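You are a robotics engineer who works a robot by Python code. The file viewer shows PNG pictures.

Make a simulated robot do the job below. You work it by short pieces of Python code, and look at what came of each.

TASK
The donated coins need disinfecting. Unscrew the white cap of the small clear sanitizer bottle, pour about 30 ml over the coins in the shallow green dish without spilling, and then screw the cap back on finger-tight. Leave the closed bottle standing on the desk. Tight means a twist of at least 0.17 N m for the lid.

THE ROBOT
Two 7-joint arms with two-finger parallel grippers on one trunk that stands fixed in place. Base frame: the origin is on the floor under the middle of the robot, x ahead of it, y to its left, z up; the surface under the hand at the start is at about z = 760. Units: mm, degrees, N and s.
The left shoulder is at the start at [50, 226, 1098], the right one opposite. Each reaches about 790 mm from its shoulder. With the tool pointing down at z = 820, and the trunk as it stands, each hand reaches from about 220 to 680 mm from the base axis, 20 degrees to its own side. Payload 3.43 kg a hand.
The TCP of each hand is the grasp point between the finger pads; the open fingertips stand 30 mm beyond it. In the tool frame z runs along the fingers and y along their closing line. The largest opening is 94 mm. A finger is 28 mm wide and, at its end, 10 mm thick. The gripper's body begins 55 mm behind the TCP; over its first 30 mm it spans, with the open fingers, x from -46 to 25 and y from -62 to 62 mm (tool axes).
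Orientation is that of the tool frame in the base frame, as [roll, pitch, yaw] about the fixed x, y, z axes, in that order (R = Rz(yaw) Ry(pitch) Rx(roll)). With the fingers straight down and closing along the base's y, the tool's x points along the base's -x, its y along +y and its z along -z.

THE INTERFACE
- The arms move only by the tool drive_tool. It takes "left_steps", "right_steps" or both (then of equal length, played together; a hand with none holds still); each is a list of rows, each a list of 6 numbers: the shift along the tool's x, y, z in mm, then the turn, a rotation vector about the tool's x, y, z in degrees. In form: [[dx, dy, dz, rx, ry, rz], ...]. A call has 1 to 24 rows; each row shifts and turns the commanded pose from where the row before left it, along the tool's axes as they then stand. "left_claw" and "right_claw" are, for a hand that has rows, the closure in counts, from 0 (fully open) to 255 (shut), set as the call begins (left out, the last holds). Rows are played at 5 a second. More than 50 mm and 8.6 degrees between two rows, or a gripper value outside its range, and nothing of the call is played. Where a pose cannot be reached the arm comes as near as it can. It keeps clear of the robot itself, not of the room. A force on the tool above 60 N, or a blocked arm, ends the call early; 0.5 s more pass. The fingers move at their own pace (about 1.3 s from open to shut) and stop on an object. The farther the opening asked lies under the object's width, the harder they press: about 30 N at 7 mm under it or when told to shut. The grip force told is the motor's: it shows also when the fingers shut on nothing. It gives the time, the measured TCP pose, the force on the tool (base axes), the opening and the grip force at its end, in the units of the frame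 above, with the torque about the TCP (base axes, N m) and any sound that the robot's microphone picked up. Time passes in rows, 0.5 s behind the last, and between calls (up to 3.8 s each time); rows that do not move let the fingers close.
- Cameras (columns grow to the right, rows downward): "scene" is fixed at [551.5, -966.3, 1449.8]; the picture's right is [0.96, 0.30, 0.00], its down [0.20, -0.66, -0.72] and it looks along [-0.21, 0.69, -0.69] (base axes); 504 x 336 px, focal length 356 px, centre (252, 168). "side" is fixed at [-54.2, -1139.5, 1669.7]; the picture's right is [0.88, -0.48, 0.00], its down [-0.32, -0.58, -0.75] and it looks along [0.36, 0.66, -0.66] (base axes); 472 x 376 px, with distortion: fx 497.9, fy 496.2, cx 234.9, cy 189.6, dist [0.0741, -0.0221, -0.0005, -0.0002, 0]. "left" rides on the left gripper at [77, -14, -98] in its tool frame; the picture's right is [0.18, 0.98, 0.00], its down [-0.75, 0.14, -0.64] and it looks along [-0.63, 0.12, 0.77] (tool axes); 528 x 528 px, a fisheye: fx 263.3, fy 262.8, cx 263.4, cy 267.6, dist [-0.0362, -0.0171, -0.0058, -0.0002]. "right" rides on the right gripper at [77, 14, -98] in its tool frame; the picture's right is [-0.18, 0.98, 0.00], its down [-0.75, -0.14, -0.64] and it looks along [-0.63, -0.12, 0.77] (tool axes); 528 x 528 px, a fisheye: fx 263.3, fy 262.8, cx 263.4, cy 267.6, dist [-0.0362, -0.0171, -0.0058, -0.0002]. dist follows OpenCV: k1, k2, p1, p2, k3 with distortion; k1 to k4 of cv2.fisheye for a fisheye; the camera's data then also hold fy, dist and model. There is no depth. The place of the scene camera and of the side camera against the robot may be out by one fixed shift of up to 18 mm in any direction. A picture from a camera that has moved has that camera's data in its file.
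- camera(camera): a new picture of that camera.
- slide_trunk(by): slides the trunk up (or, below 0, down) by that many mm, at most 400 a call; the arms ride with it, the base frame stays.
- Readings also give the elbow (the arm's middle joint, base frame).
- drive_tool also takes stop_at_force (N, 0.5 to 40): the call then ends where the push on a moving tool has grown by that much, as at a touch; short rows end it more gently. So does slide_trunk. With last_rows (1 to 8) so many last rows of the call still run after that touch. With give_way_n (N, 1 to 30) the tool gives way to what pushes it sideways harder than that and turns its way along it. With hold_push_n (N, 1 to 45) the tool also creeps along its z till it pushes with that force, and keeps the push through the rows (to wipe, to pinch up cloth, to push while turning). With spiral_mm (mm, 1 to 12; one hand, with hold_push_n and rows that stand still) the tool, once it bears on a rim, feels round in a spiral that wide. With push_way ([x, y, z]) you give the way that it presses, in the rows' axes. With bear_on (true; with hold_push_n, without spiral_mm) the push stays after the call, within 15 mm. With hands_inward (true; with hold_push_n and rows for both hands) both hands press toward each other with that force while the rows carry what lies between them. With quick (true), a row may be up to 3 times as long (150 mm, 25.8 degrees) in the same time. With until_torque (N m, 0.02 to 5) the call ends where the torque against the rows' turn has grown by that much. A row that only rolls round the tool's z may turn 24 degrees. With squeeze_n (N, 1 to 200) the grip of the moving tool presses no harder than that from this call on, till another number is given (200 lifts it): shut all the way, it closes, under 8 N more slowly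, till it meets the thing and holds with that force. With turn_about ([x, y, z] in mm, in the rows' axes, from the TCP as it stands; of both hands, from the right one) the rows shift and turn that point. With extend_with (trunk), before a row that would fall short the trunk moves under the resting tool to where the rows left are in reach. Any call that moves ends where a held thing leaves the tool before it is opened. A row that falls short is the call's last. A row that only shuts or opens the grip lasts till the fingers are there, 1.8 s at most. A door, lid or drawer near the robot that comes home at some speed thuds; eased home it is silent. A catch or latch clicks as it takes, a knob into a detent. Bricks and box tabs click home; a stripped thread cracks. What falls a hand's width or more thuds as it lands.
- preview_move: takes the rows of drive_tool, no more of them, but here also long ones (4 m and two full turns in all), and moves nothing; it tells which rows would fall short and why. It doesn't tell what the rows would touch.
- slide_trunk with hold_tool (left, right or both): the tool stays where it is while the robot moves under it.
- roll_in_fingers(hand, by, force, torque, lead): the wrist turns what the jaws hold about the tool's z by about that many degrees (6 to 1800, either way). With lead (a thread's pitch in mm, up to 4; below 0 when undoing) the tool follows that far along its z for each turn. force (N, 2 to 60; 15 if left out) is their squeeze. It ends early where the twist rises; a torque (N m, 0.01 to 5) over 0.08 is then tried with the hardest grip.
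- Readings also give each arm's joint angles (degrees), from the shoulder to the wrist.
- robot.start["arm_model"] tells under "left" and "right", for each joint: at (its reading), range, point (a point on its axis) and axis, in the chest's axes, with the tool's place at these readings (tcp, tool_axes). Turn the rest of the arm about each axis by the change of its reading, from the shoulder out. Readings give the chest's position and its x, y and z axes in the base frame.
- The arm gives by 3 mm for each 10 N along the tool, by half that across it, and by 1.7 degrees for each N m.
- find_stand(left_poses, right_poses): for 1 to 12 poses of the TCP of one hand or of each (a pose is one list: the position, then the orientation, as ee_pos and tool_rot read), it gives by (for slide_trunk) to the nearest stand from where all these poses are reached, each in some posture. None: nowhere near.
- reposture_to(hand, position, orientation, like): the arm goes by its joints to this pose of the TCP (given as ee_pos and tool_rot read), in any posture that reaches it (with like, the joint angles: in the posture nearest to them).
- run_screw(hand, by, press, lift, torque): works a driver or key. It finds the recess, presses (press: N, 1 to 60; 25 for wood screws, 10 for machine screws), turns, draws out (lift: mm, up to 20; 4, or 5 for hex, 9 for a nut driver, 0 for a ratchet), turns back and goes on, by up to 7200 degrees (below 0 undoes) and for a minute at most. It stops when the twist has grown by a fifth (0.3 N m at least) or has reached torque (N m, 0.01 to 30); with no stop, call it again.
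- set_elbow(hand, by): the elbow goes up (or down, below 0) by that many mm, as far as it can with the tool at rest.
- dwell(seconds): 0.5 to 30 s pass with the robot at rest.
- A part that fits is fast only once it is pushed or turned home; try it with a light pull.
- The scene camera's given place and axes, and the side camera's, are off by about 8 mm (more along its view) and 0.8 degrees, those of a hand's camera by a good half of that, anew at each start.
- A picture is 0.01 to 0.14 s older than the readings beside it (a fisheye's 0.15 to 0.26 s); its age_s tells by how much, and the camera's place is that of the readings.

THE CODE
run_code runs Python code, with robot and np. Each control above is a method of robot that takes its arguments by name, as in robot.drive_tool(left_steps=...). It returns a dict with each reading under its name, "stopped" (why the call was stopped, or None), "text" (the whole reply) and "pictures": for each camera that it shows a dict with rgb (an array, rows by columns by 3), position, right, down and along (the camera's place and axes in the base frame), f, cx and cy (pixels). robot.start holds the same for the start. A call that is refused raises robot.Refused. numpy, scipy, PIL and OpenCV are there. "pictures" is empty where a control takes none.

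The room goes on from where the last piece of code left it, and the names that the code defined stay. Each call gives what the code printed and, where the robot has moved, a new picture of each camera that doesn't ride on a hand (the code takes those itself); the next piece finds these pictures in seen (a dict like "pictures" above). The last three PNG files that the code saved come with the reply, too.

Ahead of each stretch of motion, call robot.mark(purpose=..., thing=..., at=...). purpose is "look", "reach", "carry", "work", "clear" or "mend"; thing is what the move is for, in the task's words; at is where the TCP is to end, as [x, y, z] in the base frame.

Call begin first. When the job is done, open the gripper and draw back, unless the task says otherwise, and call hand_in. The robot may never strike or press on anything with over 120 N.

Request:
begin()

```text
The code runs in /workdir/runs/start0.
clock: 0.0
left_ee_pos: [408.0, -45.1, 1032.0]
left_tool_rot: [-180.0, -0.1, -180.0]
left_force: [0.7, -0.2, 0.6]
left_ft_torque: [0.03, -0.01, 0.02]
left_width: 94.0
left_gripper_force: 0.0
left_joint angles: [99.4, 5.4, -77.9, 85.7, -81.4, 103.5, -97.7]
left_elbow: [350.5, 236.6, 1150.1]
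right_ee_pos: [290.5, -372.1, 1079.4]
right_tool_rot: [180.0, 0.0, -179.9]
right_force: [0.4, -0.2, 0.6]
right_ft_torque: [0.03, 0.02, 0.01]
right_width: 94.0
right_gripper_force: 0.1
right_joint angles: [18.2, 125.0, -2.4, 120.7, 127.7, -87.8, 23.4]
right_elbow: [15.8, -475.5, 1268.9]
trunk travel left (down, up): [-125.0, 142.0]
chest position: [-0.1, -0.2, 1098.0]
chest axes: [[1.0, 0.0, 0.0], [0.0, 1.0, 0.0], [0.0, 0.0, 1.0]]
at 0 s; pictures: scene, side
```

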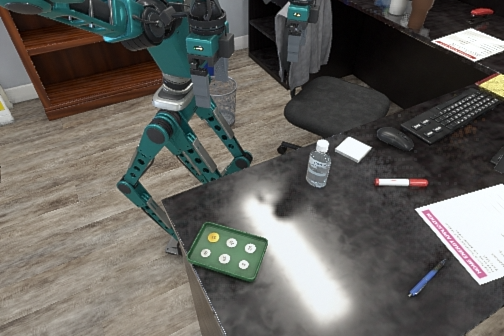

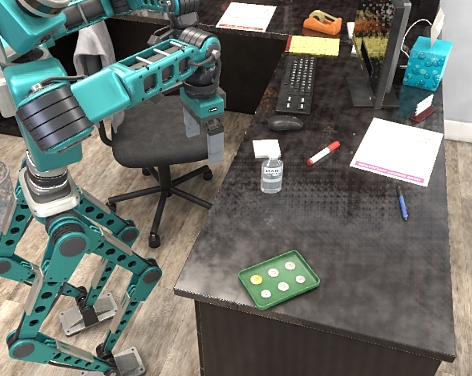

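```python
import numpy as np, cv2
from PIL import Image
print(robot.start.keys())
for k,v in robot.start.items():
    if k not in('pictures','text'): print(k,v)
P={}
for c in ['scene','side','left','right']:
    r=robot.camera(camera=c)
    P[c]=r['pictures'][c]
    print(c,{k:v for k,v in P[c].items() if k!='rgb'})
def up(img,box,s,name):
    x0,y0,x1,y1=box
    im=Image.fromarray(img[y0:y1,x0:x1]).resize(((x1-x0)*s,(y1-y0)*s),Image.BICUBIC); im.save(name)
Image.fromarray(np.hstack([P['left']['rgb'],P['right']['rgb']])).resize((528*3,792),Image.BICUBIC).save('hands.png')
up(P['scene']['rgb'],(170,120,390,300),5,'scene.png')
up(P['side']['rgb'],(200,120,380,330),5,'side.png')
```

```text
dict_keys(['stopped', 'text', 'clock', 'left_ee_pos', 'left_tool_rot', 'left_force', 'left_ft_torque', 'left_width', 'left_gripper_force', 'left_joint angles', 'left_elbow', 'right_ee_pos', 'right_tool_rot', 'right_force', 'right_ft_torque', 'right_width', 'right_gripper_force', 'right_joint angles', 'right_elbow', 'trunk travel left (down, up)', 'chest position', 'chest axes', 'pictures', 'arm_model'])
stopped None
clock 0.0
left_ee_pos [408.0, -45.1, 1032.0]
left_tool_rot [-180.0, -0.1, -180.0]
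left_force [0.7, -0.2, 0.6]
left_ft_torque [0.03, -0.01, 0.02]
left_width 94.0
left_gripper_force 0.0
left_joint angles [99.4, 5.4, -77.9, 85.7, -81.4, 103.5, -97.7]
left_elbow [350.5, 236.6, 1150.1]
right_ee_pos [290.5, -372.1, 1079.4]
right_tool_rot [180.0, 0.0, -179.9]
right_force [0.4, -0.2, 0.6]
right_ft_torque [0.03, 0.02, 0.01]
right_width 94.0
right_gripper_force 0.1
right_joint angles [18.2, 125.0, -2.4, 120.7, 127.7, -87.8, 23.4]
right_elbow [15.8, -475.5, 1268.9]
trunk travel left (down, up) [-125.0, 142.0]
chest position [-0.1, -0.2, 1098.0]
chest axes [[1.0, 0.0, 0.0], [0.0, 1.0, 0.0], [0.0, 0.0, 1.0]]
arm_model {'left': {'at': [99.39, 5.43, -77.86, 85.72, -81.4, 103.54, -97.69], 'range': [[-66.0, 170.0], [-23.0, 147.0], [-147.0, 147.0], [2.0, 144.0], [-164.0, 164.0], [-115.0, 115.0], [-172.0, 172.0]], 'point': [[50.0, 161.2, 0.0], [50.0, 225.6, 0.0], [139.5, 234.2, 14.8], [349.5, 234.9, 53.8], [381.3, 147.6, 78.7], [407.3, -45.0, 125.5], [407.3, -45.0, 70.5]], 'axis': [[0.0, -1.0, 0.0], [-0.1632, 0.0, 0.9866], [-0.9822, -0.0947, -0.1624], [0.1791, -0.2093, -0.9613], [-0.1301, 0.9635, -0.234], [0.991, 0.1338, 0.0], [0.0, 0.0, 1.0]], 'slides': [False, False, False, False, False, False, False], 'tcp': [407.3, -45.0, -64.5], 'tool_axes': [[-1.0, 0.0, 0.0], [0.0, 1.0, 0.0], [0.0, 0.0, -1.0]]}, 'right': {'at': [18.2, 125.05, -2.39, 120.66, 127.74, -87.82, 23.39], 'range': [[-66.0, 170.0], [-23.0, 147.0], [-147.0, 147.0], [2.0, 144.0], [-164.0, 164.0], [-115.0, 115.0], [-172.0, 172.0]], 'point': [[50.0, -161.2, 0.0], [50.0, -225.6, 0.0], [33.7, -300.2, 49.7], [14.7, -474.8, 171.3], [107.7, -451.8, 180.0], [291.0, -372.5, 172.5], [291.1, -372.5, 117.5]], 'axis': [[0.0, -1.0, 0.0], [-0.95, 0.0, -0.3124], [-0.1794, -0.8187, 0.5455], [-0.216, 0.5738, 0.79], [0.9171, 0.3969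, -0.0375], [0.3972, -0.9177, 0.0003], [0.0006, 0.0, -1.0]], 'slides': [False, False, False, False, False, False, False], 'tcp': [291.1, -372.5, -17.5], 'tool_axes': [[-1.0, -0.0002, -0.0006], [-0.0002, 1.0, 0.0], [0.0006, 0.0, -1.0]]}}
scene {'position': array([ 551.5, -966.3, 1449.8]), 'right': array([0.9554, 0.2952, 0.    ]), 'down': array([ 0.2037, -0.6592, -0.7238]), 'along': array([-0.2137,  0.6916, -0.69  ]), 'f': 355.7, 'cx': 252.0, 'cy': 168.0, 'age_s': 0.043}
side {'position': array([  -54.2, -1139.5,  1669.7]), 'right': array([ 0.8769, -0.4808,  0.    ]), 'down': array([-0.3187, -0.5813, -0.7486]), 'along': array([ 0.3599,  0.6564, -0.663 ]), 'f': 497.9, 'cx': 234.9, 'cy': 189.6, 'fy': 496.2, 'dist': array([ 0.0741, -0.0221, -0.0005, -0.0002,  0.    ]), 'model': 'radial', 'age_s': 0.041}
left {'position': array([ 330.3,  -59. , 1131.7]), 'right': array([-1.836e-01,  9.830e-01, -9.000e-04]), 'down': array([0.7532, 0.1413, 0.6425]), 'along': array([ 0.6317,  0.1173, -0.7663]), 'f': 263.3, 'cx': 263.4, 'cy': 267.6, 'fy': 262.8, 'dist': array([-0.0362, -0.0171, -0.0058, -0.0002]), 'model': 'fisheye', 'age_s': 0.237}
right {'position': array([ 213.8, -357.4, 1177. ]), 'right': array([1.839e-01, 9.829e-01, 1.000e-04]), 'down': array([ 0.7525, -0.1408,  0.6434]), 'along': array([ 0.6325, -0.1183, -0.7655]), 'f': 263.3, 'cx': 263.4, 'cy': 267.6, 'fy': 262.8, 'dist': array([-0.0362, -0.0171, -0.0058, -0.0002]), 'model': 'fisheye', 'age_s': 0.189}
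at 0 s; pictures: hands.png, scene.png, side.png
```

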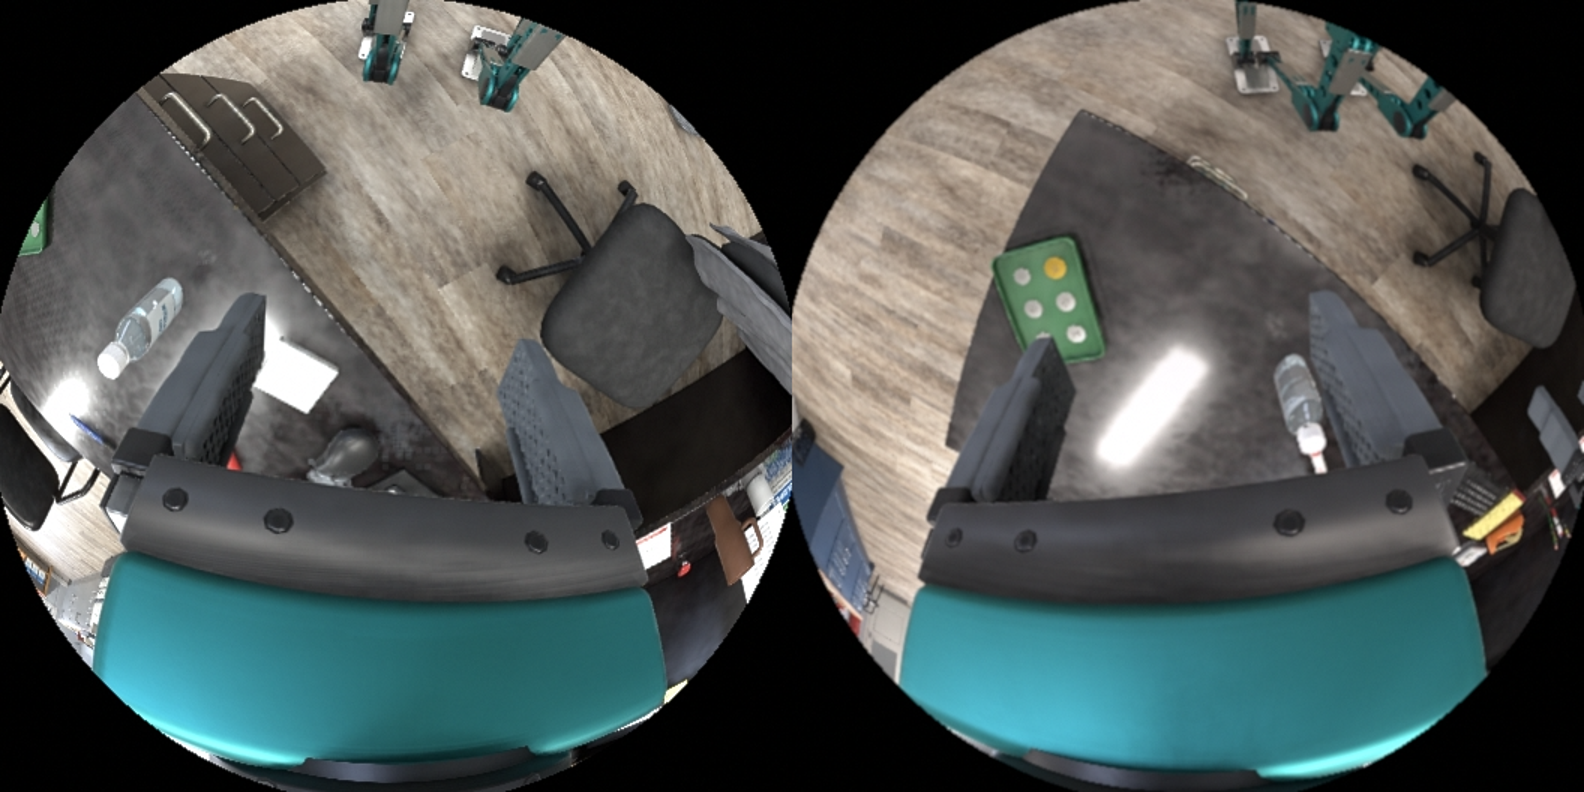

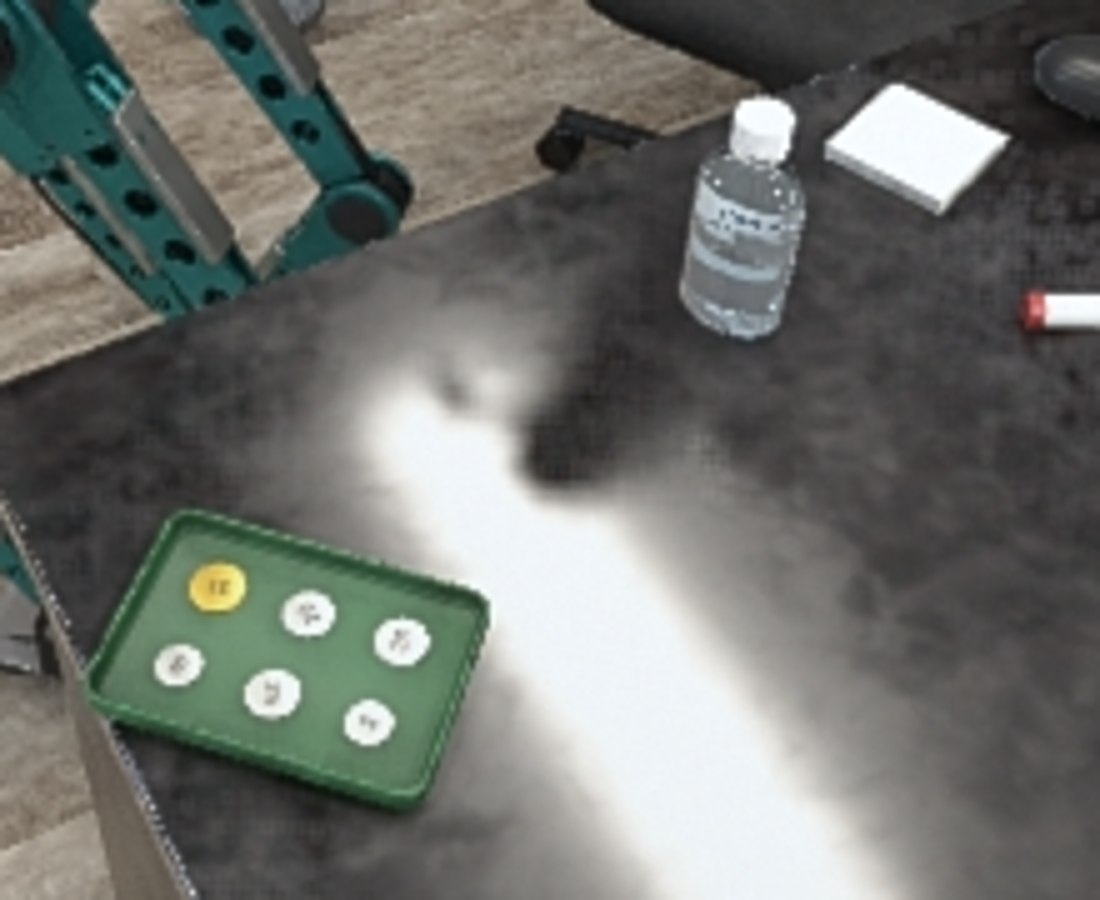

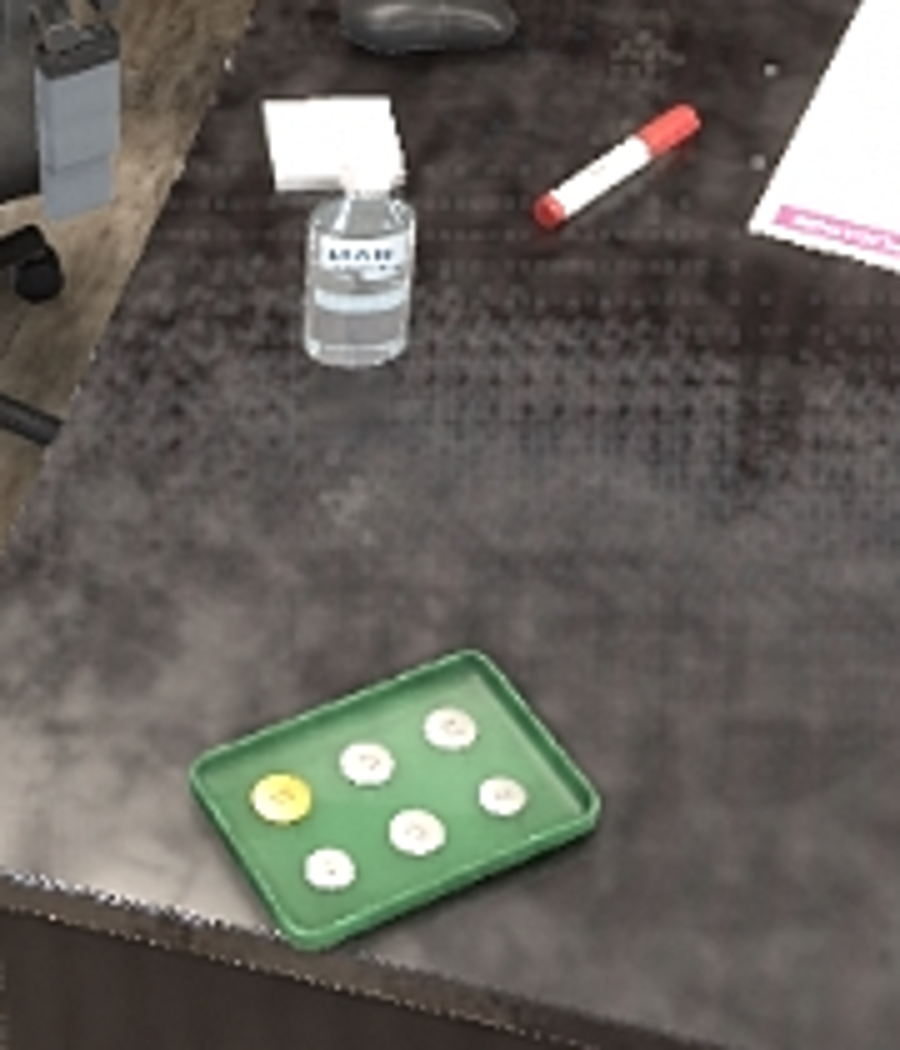

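```python
from scipy.spatial.transform import Rotation as Rot
def ray(p,u,v):
    m=p.get('model')
    K=np.array([[p['f'],0,p['cx']],[0,p.get('fy',p['f']),p['cy']],[0,0,1.]])
    pt=np.array([[[u,v]]],float)
    if m=='fisheye': x,y=cv2.fisheye.undistortPoints(pt,K,np.array(p['dist'],float))[0,0]
    elif m: x,y=cv2.undistortPoints(pt,K,np.array(p['dist'],float))[0,0]
    else: x,y=(u-p['cx'])/p['f'],(v-p['cy'])/p['f']
    d=x*p['right']+y*p['down']+p['along']; return np.array(p['position'],float),d/np.linalg.norm(d)
def proj(p,X):
    X=np.atleast_2d(X)-p['position']
    c=np.stack([X@p['right'],X@p['down'],X@p['along']],1)
    m=p.get('model'); fy=p.get('fy',p['f'])
    if m=='fisheye':
        r=np.hypot(c[:,0],c[:,1]); th=np.arctan2(r,c[:,2]); k=p['dist']
        td=th*(1+k[0]*th**2+k[1]*th**4+k[2]*th**6+k[3]*th**8)
        return np.stack([p['f']*td*c[:,0]/r+p['cx'],fy*td*c[:,1]/r+p['cy']],1)
    x,y=c[:,0]/c[:,2],c[:,1]/c[:,2]
    if m:
        k=p['dist']; r2=x*x+y*y; s=1+k[0]*r2+k[1]*r2**2+k[4]*r2**3
        x,y=x*s+2*k[2]*x*y+k[3]*(r2+2*x*x),y*s+k[2]*(r2+2*y*y)+2*k[3]*x*y
    return np.stack([p['f']*x+p['cx'],fy*y+p['cy']],1)
def onz(p,u,v,z):
    o,d=ray(p,u,v); return o+d*(z-o[2])/d[2]
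def tri(obs):
    A=np.zeros((3,3));b=np.zeros(3);L=[]
    for p,u,v in obs:
        o,d=ray(p,u,v);M=np.eye(3)-np.outer(d,d);A+=M;b+=M@o;L.append((o,M))
    X=np.linalg.solve(A,b); return X,[round(float(np.linalg.norm(M@(X-o))),1) for o,M in L]
def crop(p,box,s,grid=10,pts=None,gamma=1):
    x0,y0,x1,y1=box
    img=p['rgb']
    if gamma!=1: img=(255*(img/255.)**gamma).astype(np.uint8)
    im=np.array(Image.fromarray(img[y0:y1,x0:x1]).resize(((x1-x0)*s,(y1-y0)*s),Image.BICUBIC))
    if grid:
        for x in range(-(-x0//grid)*grid,x1,grid):
            X=int((x-x0+.5)*s); cv2.line(im,(X,0),(X,10),(255,255,0),1); cv2.putText(im,str(x),(X-12,24),0,.4,(255,255,0),1)
        for y in range(-(-y0//grid)*grid,y1,grid):
            Y=int((y-y0+.5)*s); cv2.line(im,(0,Y),(10,Y),(255,255,0),1); cv2.putText(im,str(y),(12,Y+4),0,.4,(255,255,0),1)
    if pts is not None:
        for u,v in pts:
            cv2.circle(im,(int((u-x0+.5)*s),int((v-y0+.5)*s)),1,(255,0,0),-1)
    return im
def save(name,*ims):
    h=max(i.shape[0] for i in ims)
    Image.fromarray(np.hstack([np.pad(i,((0,h-i.shape[0]),(0,0),(0,0))) for i in ims])).save(name)
def avg(c,n=6):
    L=[robot.camera(camera=c)['pictures'][c] for _ in range(n)]
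    p=dict(L[-1]); p['rgb']=np.mean([l['rgb'].astype(float) for l in L],0).round().astype(np.uint8); return p
P0={c:avg(c) for c in P}
save('a.png',crop(P0['scene'],(295,132,345,195),14),crop(P0['side'],(247,135,297,198),14))
save('b.png',crop(P0['left'],(58,178,130,260),11),crop(P0['right'],(305,228,375,310),11))
save('c.png',crop(P0['right'],(125,148,220,250),9))
```

```text
at 0 s; pictures: a.png, b.png, c.png
```

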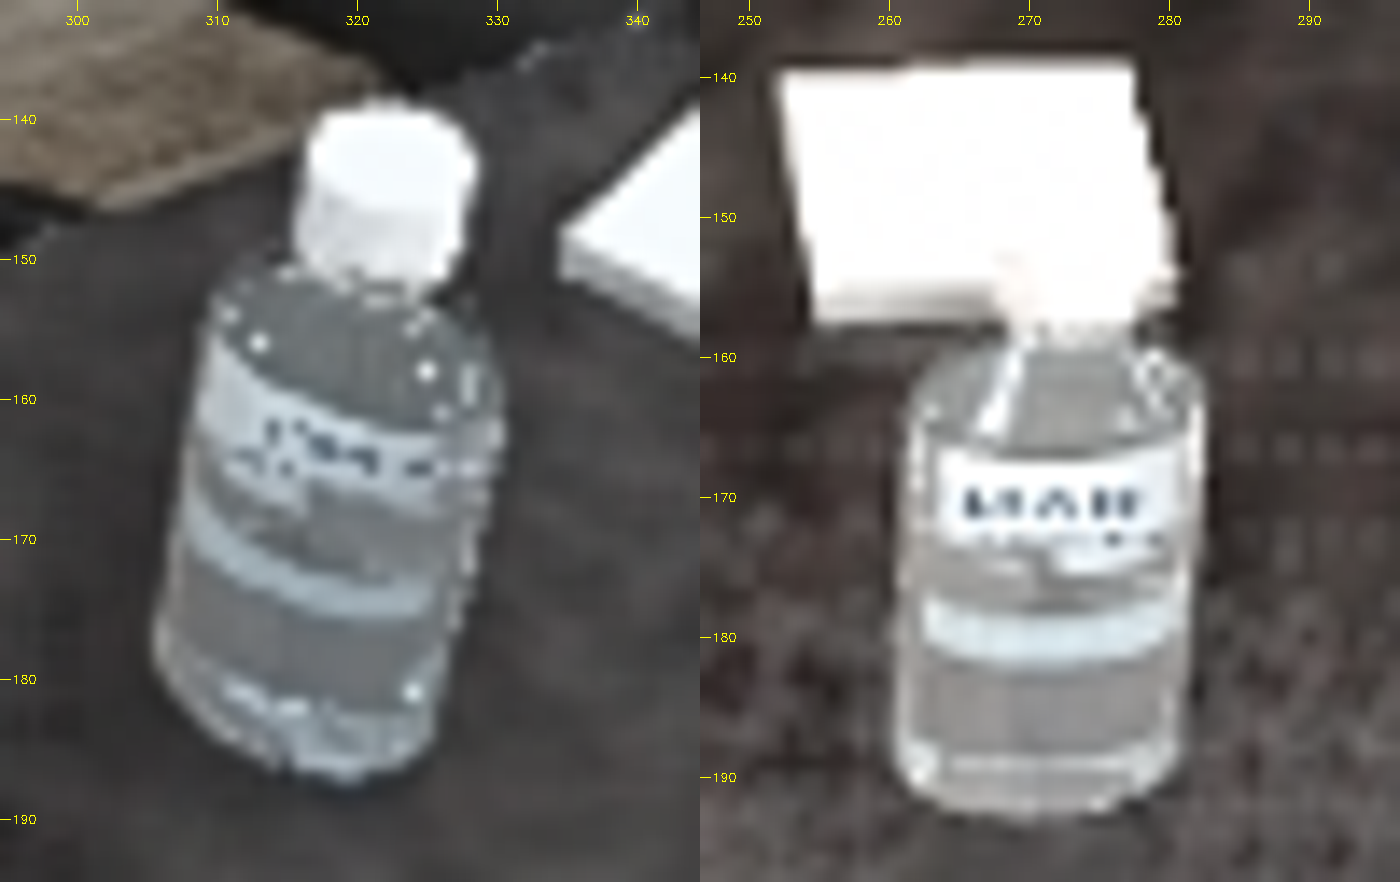

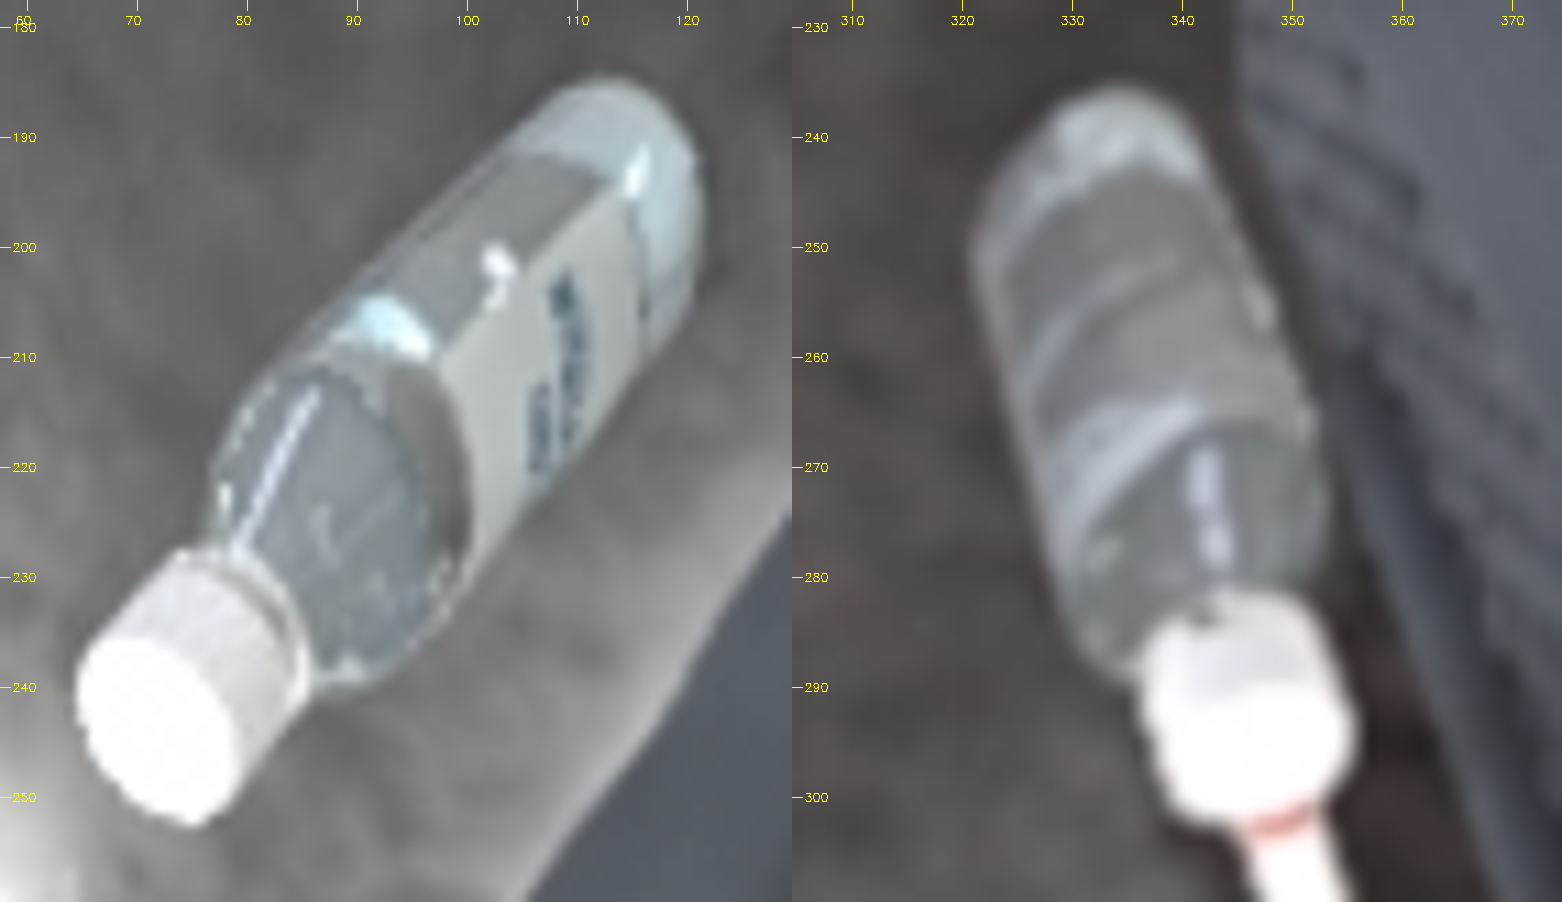

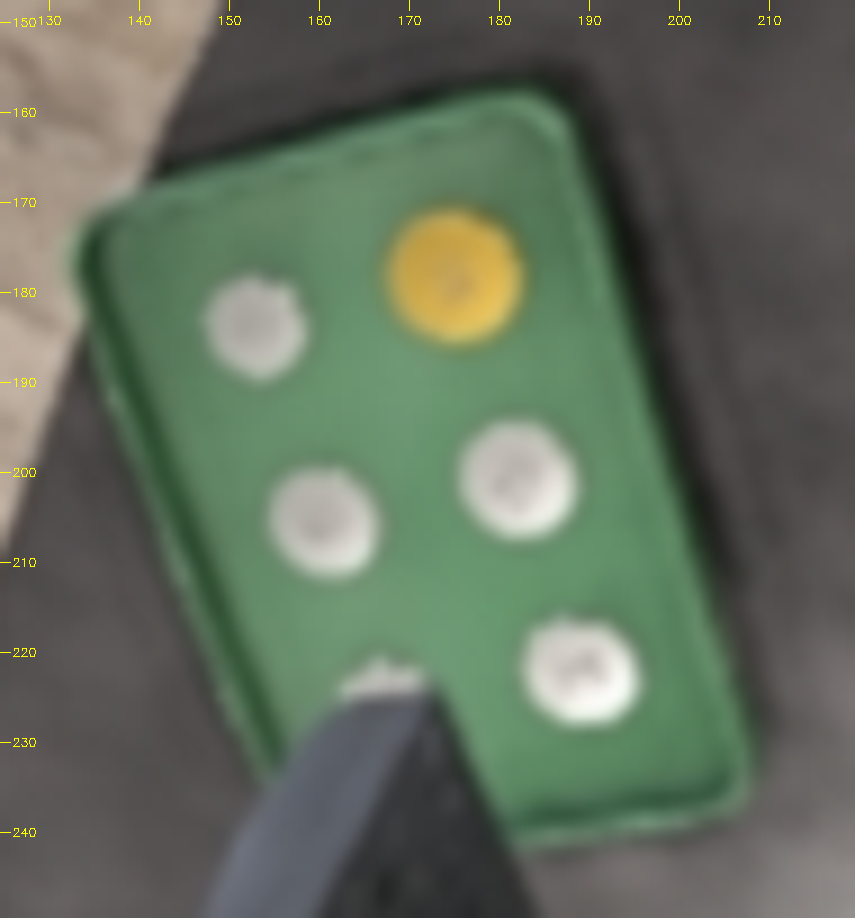

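```python
sc=lambda x,y:(P0['scene'],170+x/5-.5,120+y/5-.5)
sd=lambda x,y:(P0['side'],200+x/5-.5,120+y/5-.5)
rt=lambda x,y:(P0['right'],125+x/9-.5,148+y/9-.5)
print('cap',tri([(P0['scene'],322.5,142.7),(P0['left'],71.8,243.8),(P0['right'],346.5,296)]))
print('cap LR',tri([(P0['left'],71.8,243.8),(P0['right'],346.5,296)]))
coins=[(sc(217,587),sd(281,798),rt(455,276)),(sc(308,613),sd(367,763),rt(518,480)),(sc(402,641),sd(450,728),rt(582,672)),(sc(179,664),sd(329,868),rt(256,327)),(sc(272,693),sd(417,832),rt(324,522)),(sc(369,722),sd(502,795))]
for c in coins: print(tri(c),[onz(*o,763).round(1) for o in c])
for c in [(sc(180,508),sd(188,775),rt(540,90)),(sc(492,600),sd(470,648),rt(750,800)),(sc(412,803),sd(602,808)),(sc(85,695),sd(305,945),rt(72,225))]:
    print('corner',tri(c),[onz(*o,775).round(1) for o in c])
print('base',onz(P0['scene'],315.5,180.5,760),onz(P0['side'],270.5,187.5,760))
print('pad',onz(P0['scene'],353,149,765),'marker',onz(P0['scene'],376,182,768),onz(P0['scene'],428,182,768),'mouse',onz(P0['scene'],395,139,775))
for u,v in [(162,198),(250,166),(330,136),(215,300)]: print('edge',onz(P0['scene'],u,v,760))
```

```text
cap (array([ 521.35356447, -281.64999003,  902.93129698]), [3.4, 3.5, 0.8])
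cap LR (array([ 525.34676407, -281.83185124,  900.99700206]), [1.1, 1.1])
(array([ 327.36971244, -533.5914076 ,  768.88687841]), [5.0, 5.1, 3.3]) [array([ 320.5, -526.6,  763. ]), array([ 331.2, -535.1,  763. ]), array([ 330.8, -533.3,  763. ])]
(array([ 372.06556106, -535.16505531,  769.3283382 ]), [5.0, 5.3, 3.1]) [array([ 365.7, -527.7,  763. ]), array([ 376.4, -536.7,  763. ]), array([ 376.2, -535.2,  763. ])]
(array([ 416.95709935, -536.4847755 ,  769.39570091]), [4.6, 5.0, 2.9]) [array([ 411.5, -529.4,  763. ]), array([ 421.5, -537.6,  763. ]), array([ 421.7, -536.8,  763. ])]
(array([ 326.17083338, -577.23566876,  768.93848769]), [4.9, 5.0, 2.8]) [array([ 319.6, -570.4,  763. ]), array([ 330.1, -578.8,  763. ]), array([ 329.2, -577.8,  763. ])]
(array([ 370.80094749, -579.02222539,  768.98321025]), [5.0, 5.3, 2.9]) [array([ 364.7, -572.1,  763. ]), array([ 375.1, -580.9,  763. ]), array([ 374.5, -579.6,  763. ])]
(array([ 413.75819073, -586.04229345,  777.46468054]), [4.0, 4.0]) [array([ 410.2, -573.2,  763. ]), array([ 420.5, -581.8,  763. ])]
corner (array([ 295.4464161 , -503.34795011,  774.6640896 ]), [6.1, 6.8, 2.6]) [array([ 290.9, -497.4,  775. ]), array([ 295.8, -511.6,  775. ]), array([ 296.8, -501. ,  775. ])]
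corner (array([ 449.40924501, -507.27877979,  777.42890179]), [2.7, 3.0, 2.4]) [array([ 446.5, -504.1,  775. ]), array([ 450.8, -509. ,  775. ]), array([ 452.7, -506.7,  775. ])]
corner (array([ 443.62708601, -619.69919808,  786.00510227]), [2.8, 2.8]) [array([ 441.4, -610.7,  775. ]), array([ 449.3, -616.5,  775. ])]
corner (array([ 293.99969325, -606.98593349,  771.60769829]), [5.6, 6.6, 2.4]) [array([ 290.7, -603.9,  775. ]), array([ 295.3, -615.4,  775. ]), array([ 293.2, -602.1,  775. ])]
base [ 516.80693388 -271.00606064  760.        ] [ 530.25588225 -278.52619976  760.        ]
pad [ 600.60162796 -114.02098605  765.        ] marker [ 672.37359658 -236.98132556  768.        ] [ 804.91213039 -196.02949891  768.        ] mouse [715.96409236 -42.28735849 775.        ]
edge [ 148.98151961 -450.76296917  760.        ]
edge [ 330.04033954 -268.74007725  760.        ]
edge [526.64076016 -65.93117893 760.        ]
edge [ 380.60602959 -666.76021687  760.        ]
at 0 s; pictures: none, as the robot has not moved
```

```python
from scipy.optimize import least_squares
from scipy.spatial import ConvexHull
def ring(c,a,b,yaw,z,n=90,e=2.0):
    t=np.linspace(0,2*np.pi,n,endpoint=False); y=np.radians(yaw)
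    u=a*np.sign(np.cos(t))*abs(np.cos(t))**(2/e); v=b*np.sign(np.sin(t))*abs(np.sin(t))**(2/e)
    return np.stack([c[0]+u*np.cos(y)-v*np.sin(y),c[1]+u*np.sin(y)+v*np.cos(y),np.full(n,z)],1)
def hd(uv,pts):
    E=ConvexHull(uv).equations; return (pts@E[:,:2].T+E[:,2]).max(1)
def cv(pts,x0,y0,s,ox=0): return np.array([[x0+(x-ox)/s-.5,y0+y/s-.5] for x,y in pts])
body={'left':cv([(530,115),(440,205),(350,290),(270,375),(690,300),(600,425),(520,520),(465,600),(610,76),(670,105),(700,170),(703,240),(570,85)],58,178,11),
'right':cv([(1115,82),(1060,100),(1010,150),(972,230),(975,310),(1010,440),(1045,570),(1190,135),(1240,250),(1300,390),(1165,100)],305,228,11,792),
'scene':cv([(200,340),(180,470),(155,620),(175,690),(250,750),(340,779),(415,760),(445,680),(480,550),(503,440)],295,132,14),
'side':cv([(905,420),(897,600),(893,750),(925,800),(1030,817),(1130,803),(1180,755),(1192,600),(1205,420)],247,135,14,700)}
capp={'left':cv([(77,690),(100,635),(135,595),(100,765),(190,826),(235,795),(275,740),(140,808)],58,178,11),
'right':cv([(1140,690),(1155,760),(1180,810),(1230,827),(1340,780),(1356,730),(1335,660)],305,228,11,792),
'scene':cv([(305,150),(330,112),(385,100),(450,120),(478,165),(463,240),(296,220)],295,132,14)}
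names=['left','right','scene','side']
def res(x):
    a,b,yaw,rc,zt,z0=x[:6]; R=[]
    for i,n in enumerate(names):
        c=x[6+2*i:8+2*i]
        uv=proj(P0[n],np.vstack([ring(c,a,b,yaw,z0+2),ring(c,a,b,yaw,862)]))
        R+=list(hd(uv,body[n]))
        if n in capp:
            uv=proj(P0[n],np.vstack([ring(c,rc,rc,0,zt),ring(c,rc,rc,0,zt-20)]))
            R+=list(hd(uv,capp[n]))
    R.append((z0-760)*.3)
    return np.array(R)
s=least_squares(res,[30,20,-20,14,901,760]+[523,-281]*4)
print(s.x.round(1),np.std(s.fun))
x=s.x; ims=[]
for i,(n,box,sc_) in enumerate([('left',(58,178,130,260),11),('right',(305,228,375,310),11),('scene',(295,132,345,195),14),('side',(247,135,297,198),14)]):
    c=x[6+2*i:8+2*i]
    pts=np.vstack([ring(c,x[0],x[1],x[2],z) for z in (762,855)]+[ring(c,x[3],x[3],0,z) for z in (x[4],x[4]-20)])
    ims.append(crop(P0[n],box,sc_,pts=proj(P0[n],pts)))
save('a.png',*ims[:2]);save('b.png',*ims[2:])
```

```text
[  29.3   20.4  -21.6   14.7  896.4  760.3  530.9 -288.2  529.6 -279.9
  517.5 -273.6  527.5 -282.5] 0.2602257844615518
at 0 s; pictures: a.png, b.png
```

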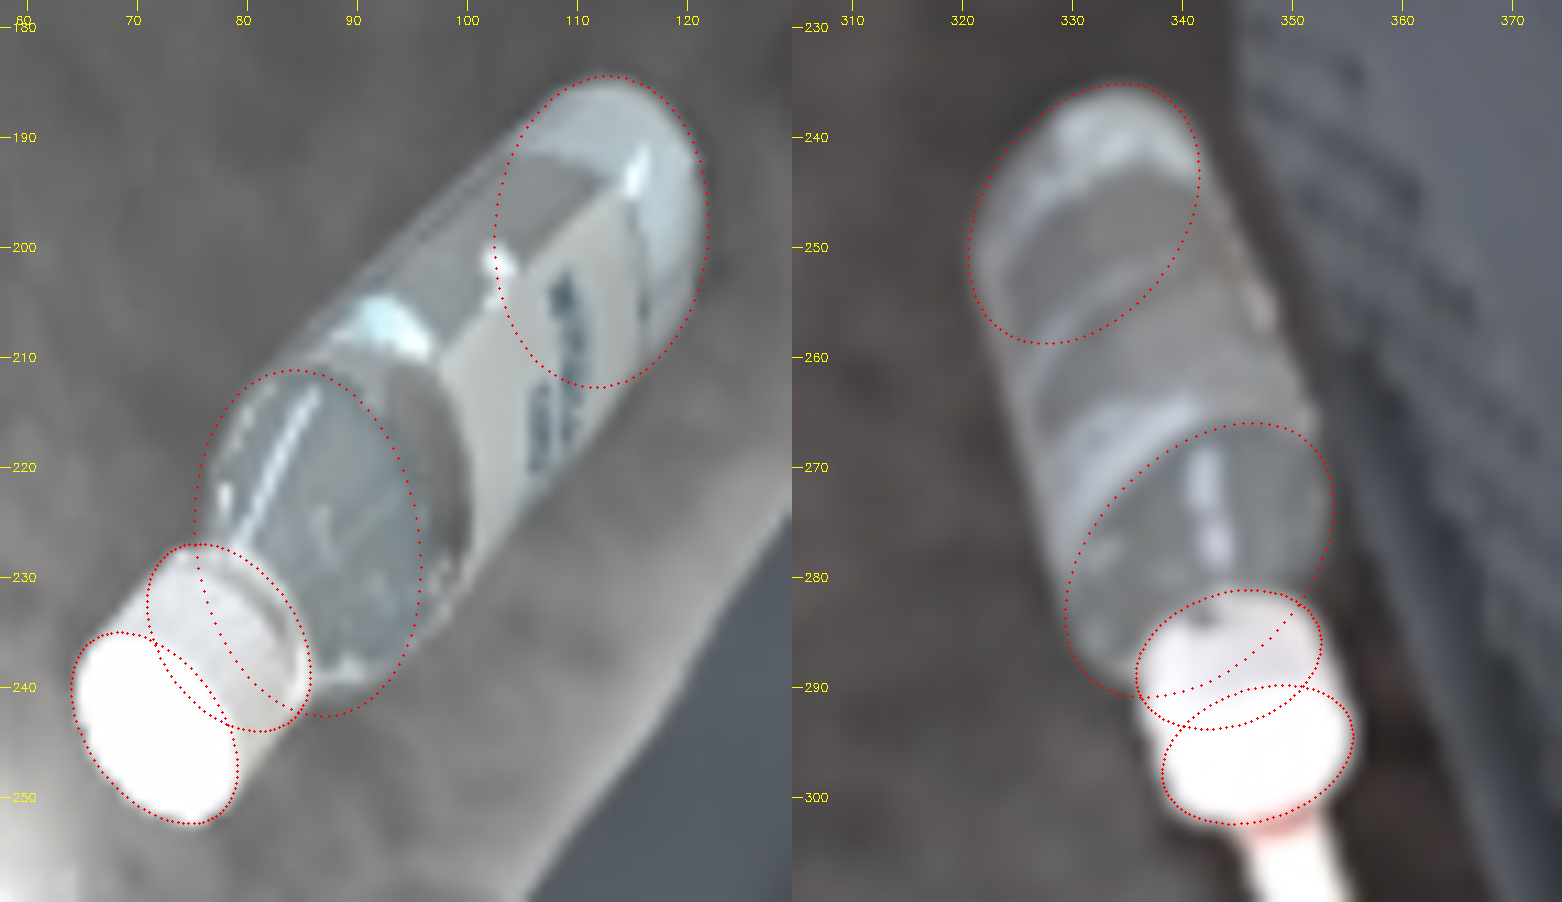

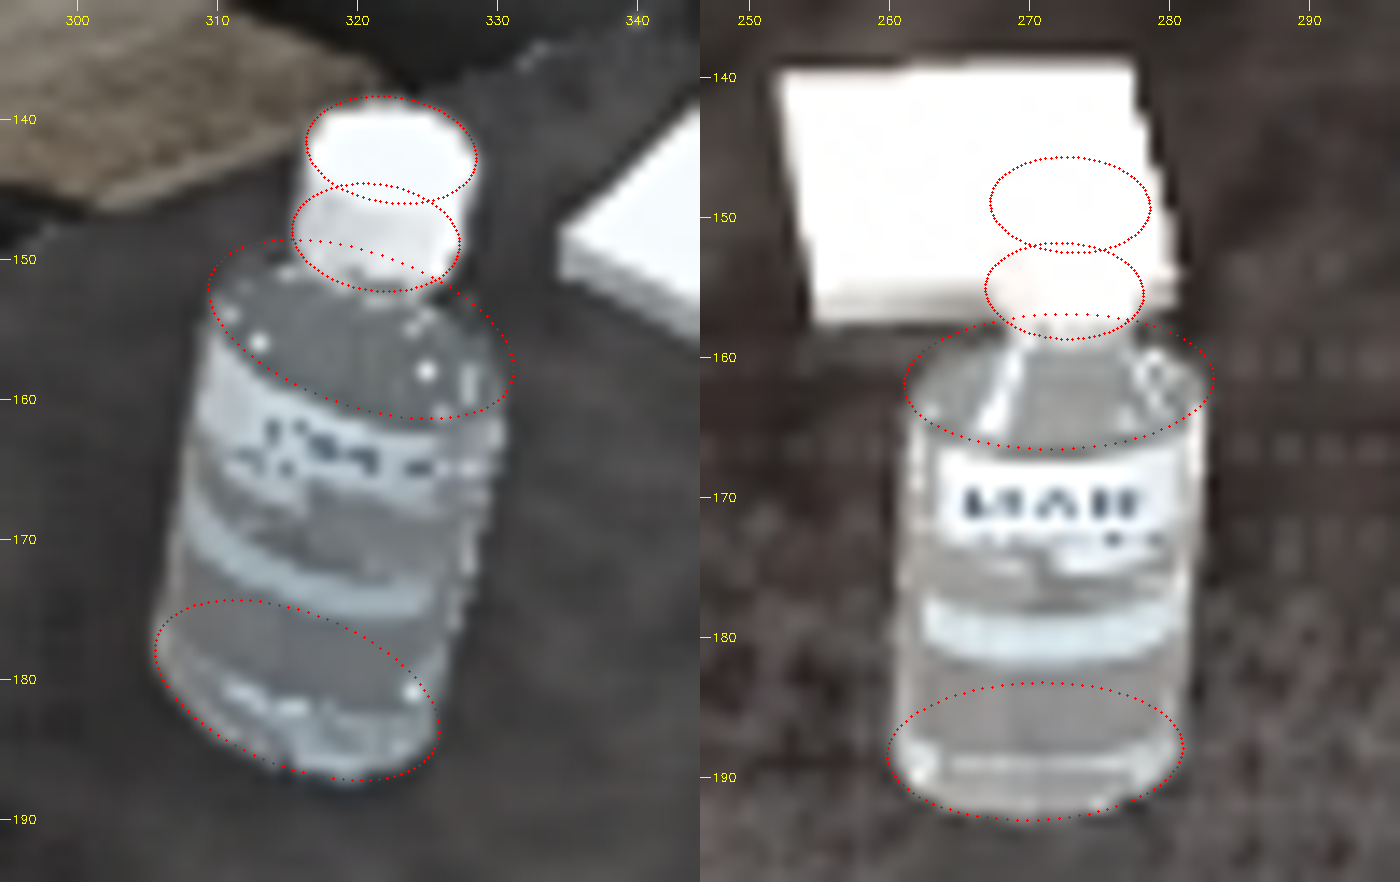

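```python
AM=robot.start['arm_model']; CH=np.array([0,0,1098.])
def fk(h,q,ch=CH):
    m=AM[h]; R=np.eye(3); t=np.zeros(3); pts=[]
    for i in range(7):
        p=np.array(m['point'][i]); a=np.array(m['axis'][i]); a=a/np.linalg.norm(a)
        pts.append(R@p+t+ch)
        Ri=Rot.from_rotvec(a*np.radians(q[i]-m['at'][i])).as_matrix()
        t=t+R@(p-Ri@p); R=R@Ri
    return R@np.array(m['tcp'])+t+ch, R@np.array(m['tool_axes']).T, np.array(pts)
def ik(h,p,R,q0,w=0.02,ch=CH):
    rg=np.array(AM[h]['range']); q0=np.clip(q0,rg[:,0]+.5,rg[:,1]-.5)
    def f(q):
        pp,RR,_=fk(h,q,ch); return np.r_[pp-p,np.degrees(Rot.from_matrix(RR@R.T).as_rotvec())*3,w*(q-q0)]
    s=least_squares(f,q0,bounds=(rg[:,0],rg[:,1])); return s.x,np.linalg.norm(s.fun[:6])
def side(yaw,pitch,top=True):
    y,p=np.radians([yaw,pitch]); z=np.array([np.cos(y)*np.cos(p),np.sin(y)*np.cos(p),-np.sin(p)])
    x=np.array([np.cos(y)*np.sin(p),np.sin(y)*np.sin(p),np.cos(p)])*(1 if top else -1)
    return np.stack([x,np.cross(z,x),z],1)
def eul(R): return Rot.from_matrix(R).as_euler('xyz',degrees=True)
def mat(e): return Rot.from_euler('xyz',e,degrees=True).as_matrix()
np.set_printoptions(suppress=True,precision=1,linewidth=160)
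rng=np.random.default_rng(0)
def sols(h,p,R,n=25):
    rg=np.array(AM[h]['range']); out=[]
    for _ in range(n):
        q,e=ik(h,np.array(p,float),R,rng.uniform(rg[:,0],rg[:,1])*.7,w=.002)
        if e<1: out.append(q)
    return out
for top,pit in [(True,15),(False,30)]:
    print(top,pit)
    S=sols('right',[522,-280,812],side(-21.6,pit,top))
    for q in sorted(S,key=lambda q:fk('right',q)[2][3][2]): print(q,fk('right',q)[2][3])
```

```text
True 15
[ -1.   -1.1  -1.7 108.1 142.4  39.2  36. ] [  64.6 -219.3  794. ]
[ -0.8   2.5  -4.4 108.1 141.6  41.5  40.5] [  65.5 -237.3  794.2]
[  -1.    -7.     2.8  108.1  -35.5  -35.6 -152. ] [  64.9 -189.7  796. ]
[  -1.    -7.1    2.9  108.1  -35.4  -35.5 -152.2] [  64.9 -189.1  796.1]
[   2.    17.8  -16.7  108.1  -39.2  -51.6 -122.3] [  79.5 -312.8  807.8]
[  1.6 -22.4  15.4 108.1 156.4  27.5   1. ] [  77.1 -114.9  815.7]
[  1.8 -23.   16.  108.1 157.2  27.2  -0.3] [  78.  -111.9  817. ]
[  5.2  25.6 -24.2 108.1 142.   57.   65.9] [  93.2 -349.2  823.2]
[   7.7   30.   -29.2  108.1  -37.   -60.1 -109.3] [ 103.1 -369.   834.8]
[ 13.3  36.9 -38.6 108.1 145.4  65.1  78.5] [ 122.6 -398.1  857.9]
[ 20.6  42.8 -49.4 108.1 148.3  69.7  86.1] [ 144.3 -420.7  884.1]
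[ 25.8  45.6 -56.6 108.1 150.2  72.2  90.5] [ 157.6 -430.8  900.6]
[ 26.2  45.8 -57.1 108.1 -29.7 -72.3 -89.2] [ 158.5 -431.5  901.8]
[ 35.6  49.  -69.5 108.1 -26.4 -75.8 -82.4] [ 180.  -442.5  928.5]
[ 41.1  50.1 -76.5 108.1 -24.5 -77.5 -78.8] [ 191.6 -446.1  943. ]
False 30
[  5.1   4.2  -4.2 110.9 -22.1 -61.6  28.4] [  96.7 -246.4  797.9]
[  5.3  -9.9   6.  110.9 -23.5 -55.9  12.7] [  97.5 -175.6  801.5]
[  5.9  11.   -9.2 110.9 -20.9 -64.2  35.7] [ 100.2 -280.2  802.7]
[   7.    16.3  -13.4  110.9  160.4   66.1 -138.5] [ 105.  -306.5  809.7]
[  8.   20.  -16.5 110.9 -18.6 -67.4  45.6] [ 109.1 -324.2  816.1]
[  8.1  20.4 -16.8 110.9 -18.5 -67.5  46. ] [ 109.5 -325.9  816.8]
[  7.5 -21.5  15.2 110.9 -23.3 -51.1  -1.2] [ 106.5 -119.2  818.4]
[  8.  -23.   16.5 110.9 -23.1 -50.4  -3.1] [ 108.3 -112.1  821.6]
[  9.6  24.4 -20.4 110.9 -17.3 -68.9  50.4] [ 115.  -344.5  825.4]
[  10.8   27.1  -23.   110.9  163.6   69.7 -126.5] [ 119.4 -356.8  832.2]
[ 21.1  40.9 -40.6 110.9 -10.8 -73.7  70.6] [ 149.8 -414.6  881.2]
[ 23.3  42.7 -43.8 110.9  -9.8 -74.1  73.2] [ 155.2 -421.4  889.9]
[ 26.3  44.8 -48.2 110.9  -8.6 -74.7  76.4] [ 162.2 -429.3  901.5]
[ 27.8  45.8 -50.3 110.9  -8.1 -74.9  77.9] [ 165.5 -432.5  906.8]
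[ 40.9  51.  -67.3 110.9  -3.9 -76.   88.6] [ 190.2 -450.1  947.7]
[ 43.8  51.7 -71.  110.9  -3.1 -76.1  90.7] [ 195.2 -452.3  955.9]
[ 44.   51.8 -71.3 110.9  -3.  -76.1  90.8] [ 195.6 -452.5  956.6]
[ 57.8  53.3 -88.4 110.9   0.6 -76.3  99.8] [ 217.5 -457.1  993. ]
[ 64.2  53.1 -96.3 110.9   2.2 -76.2 103.9] [ 227.6 -456.6 1009.8]
at 0 s; pictures: none, as the robot has not moved
```

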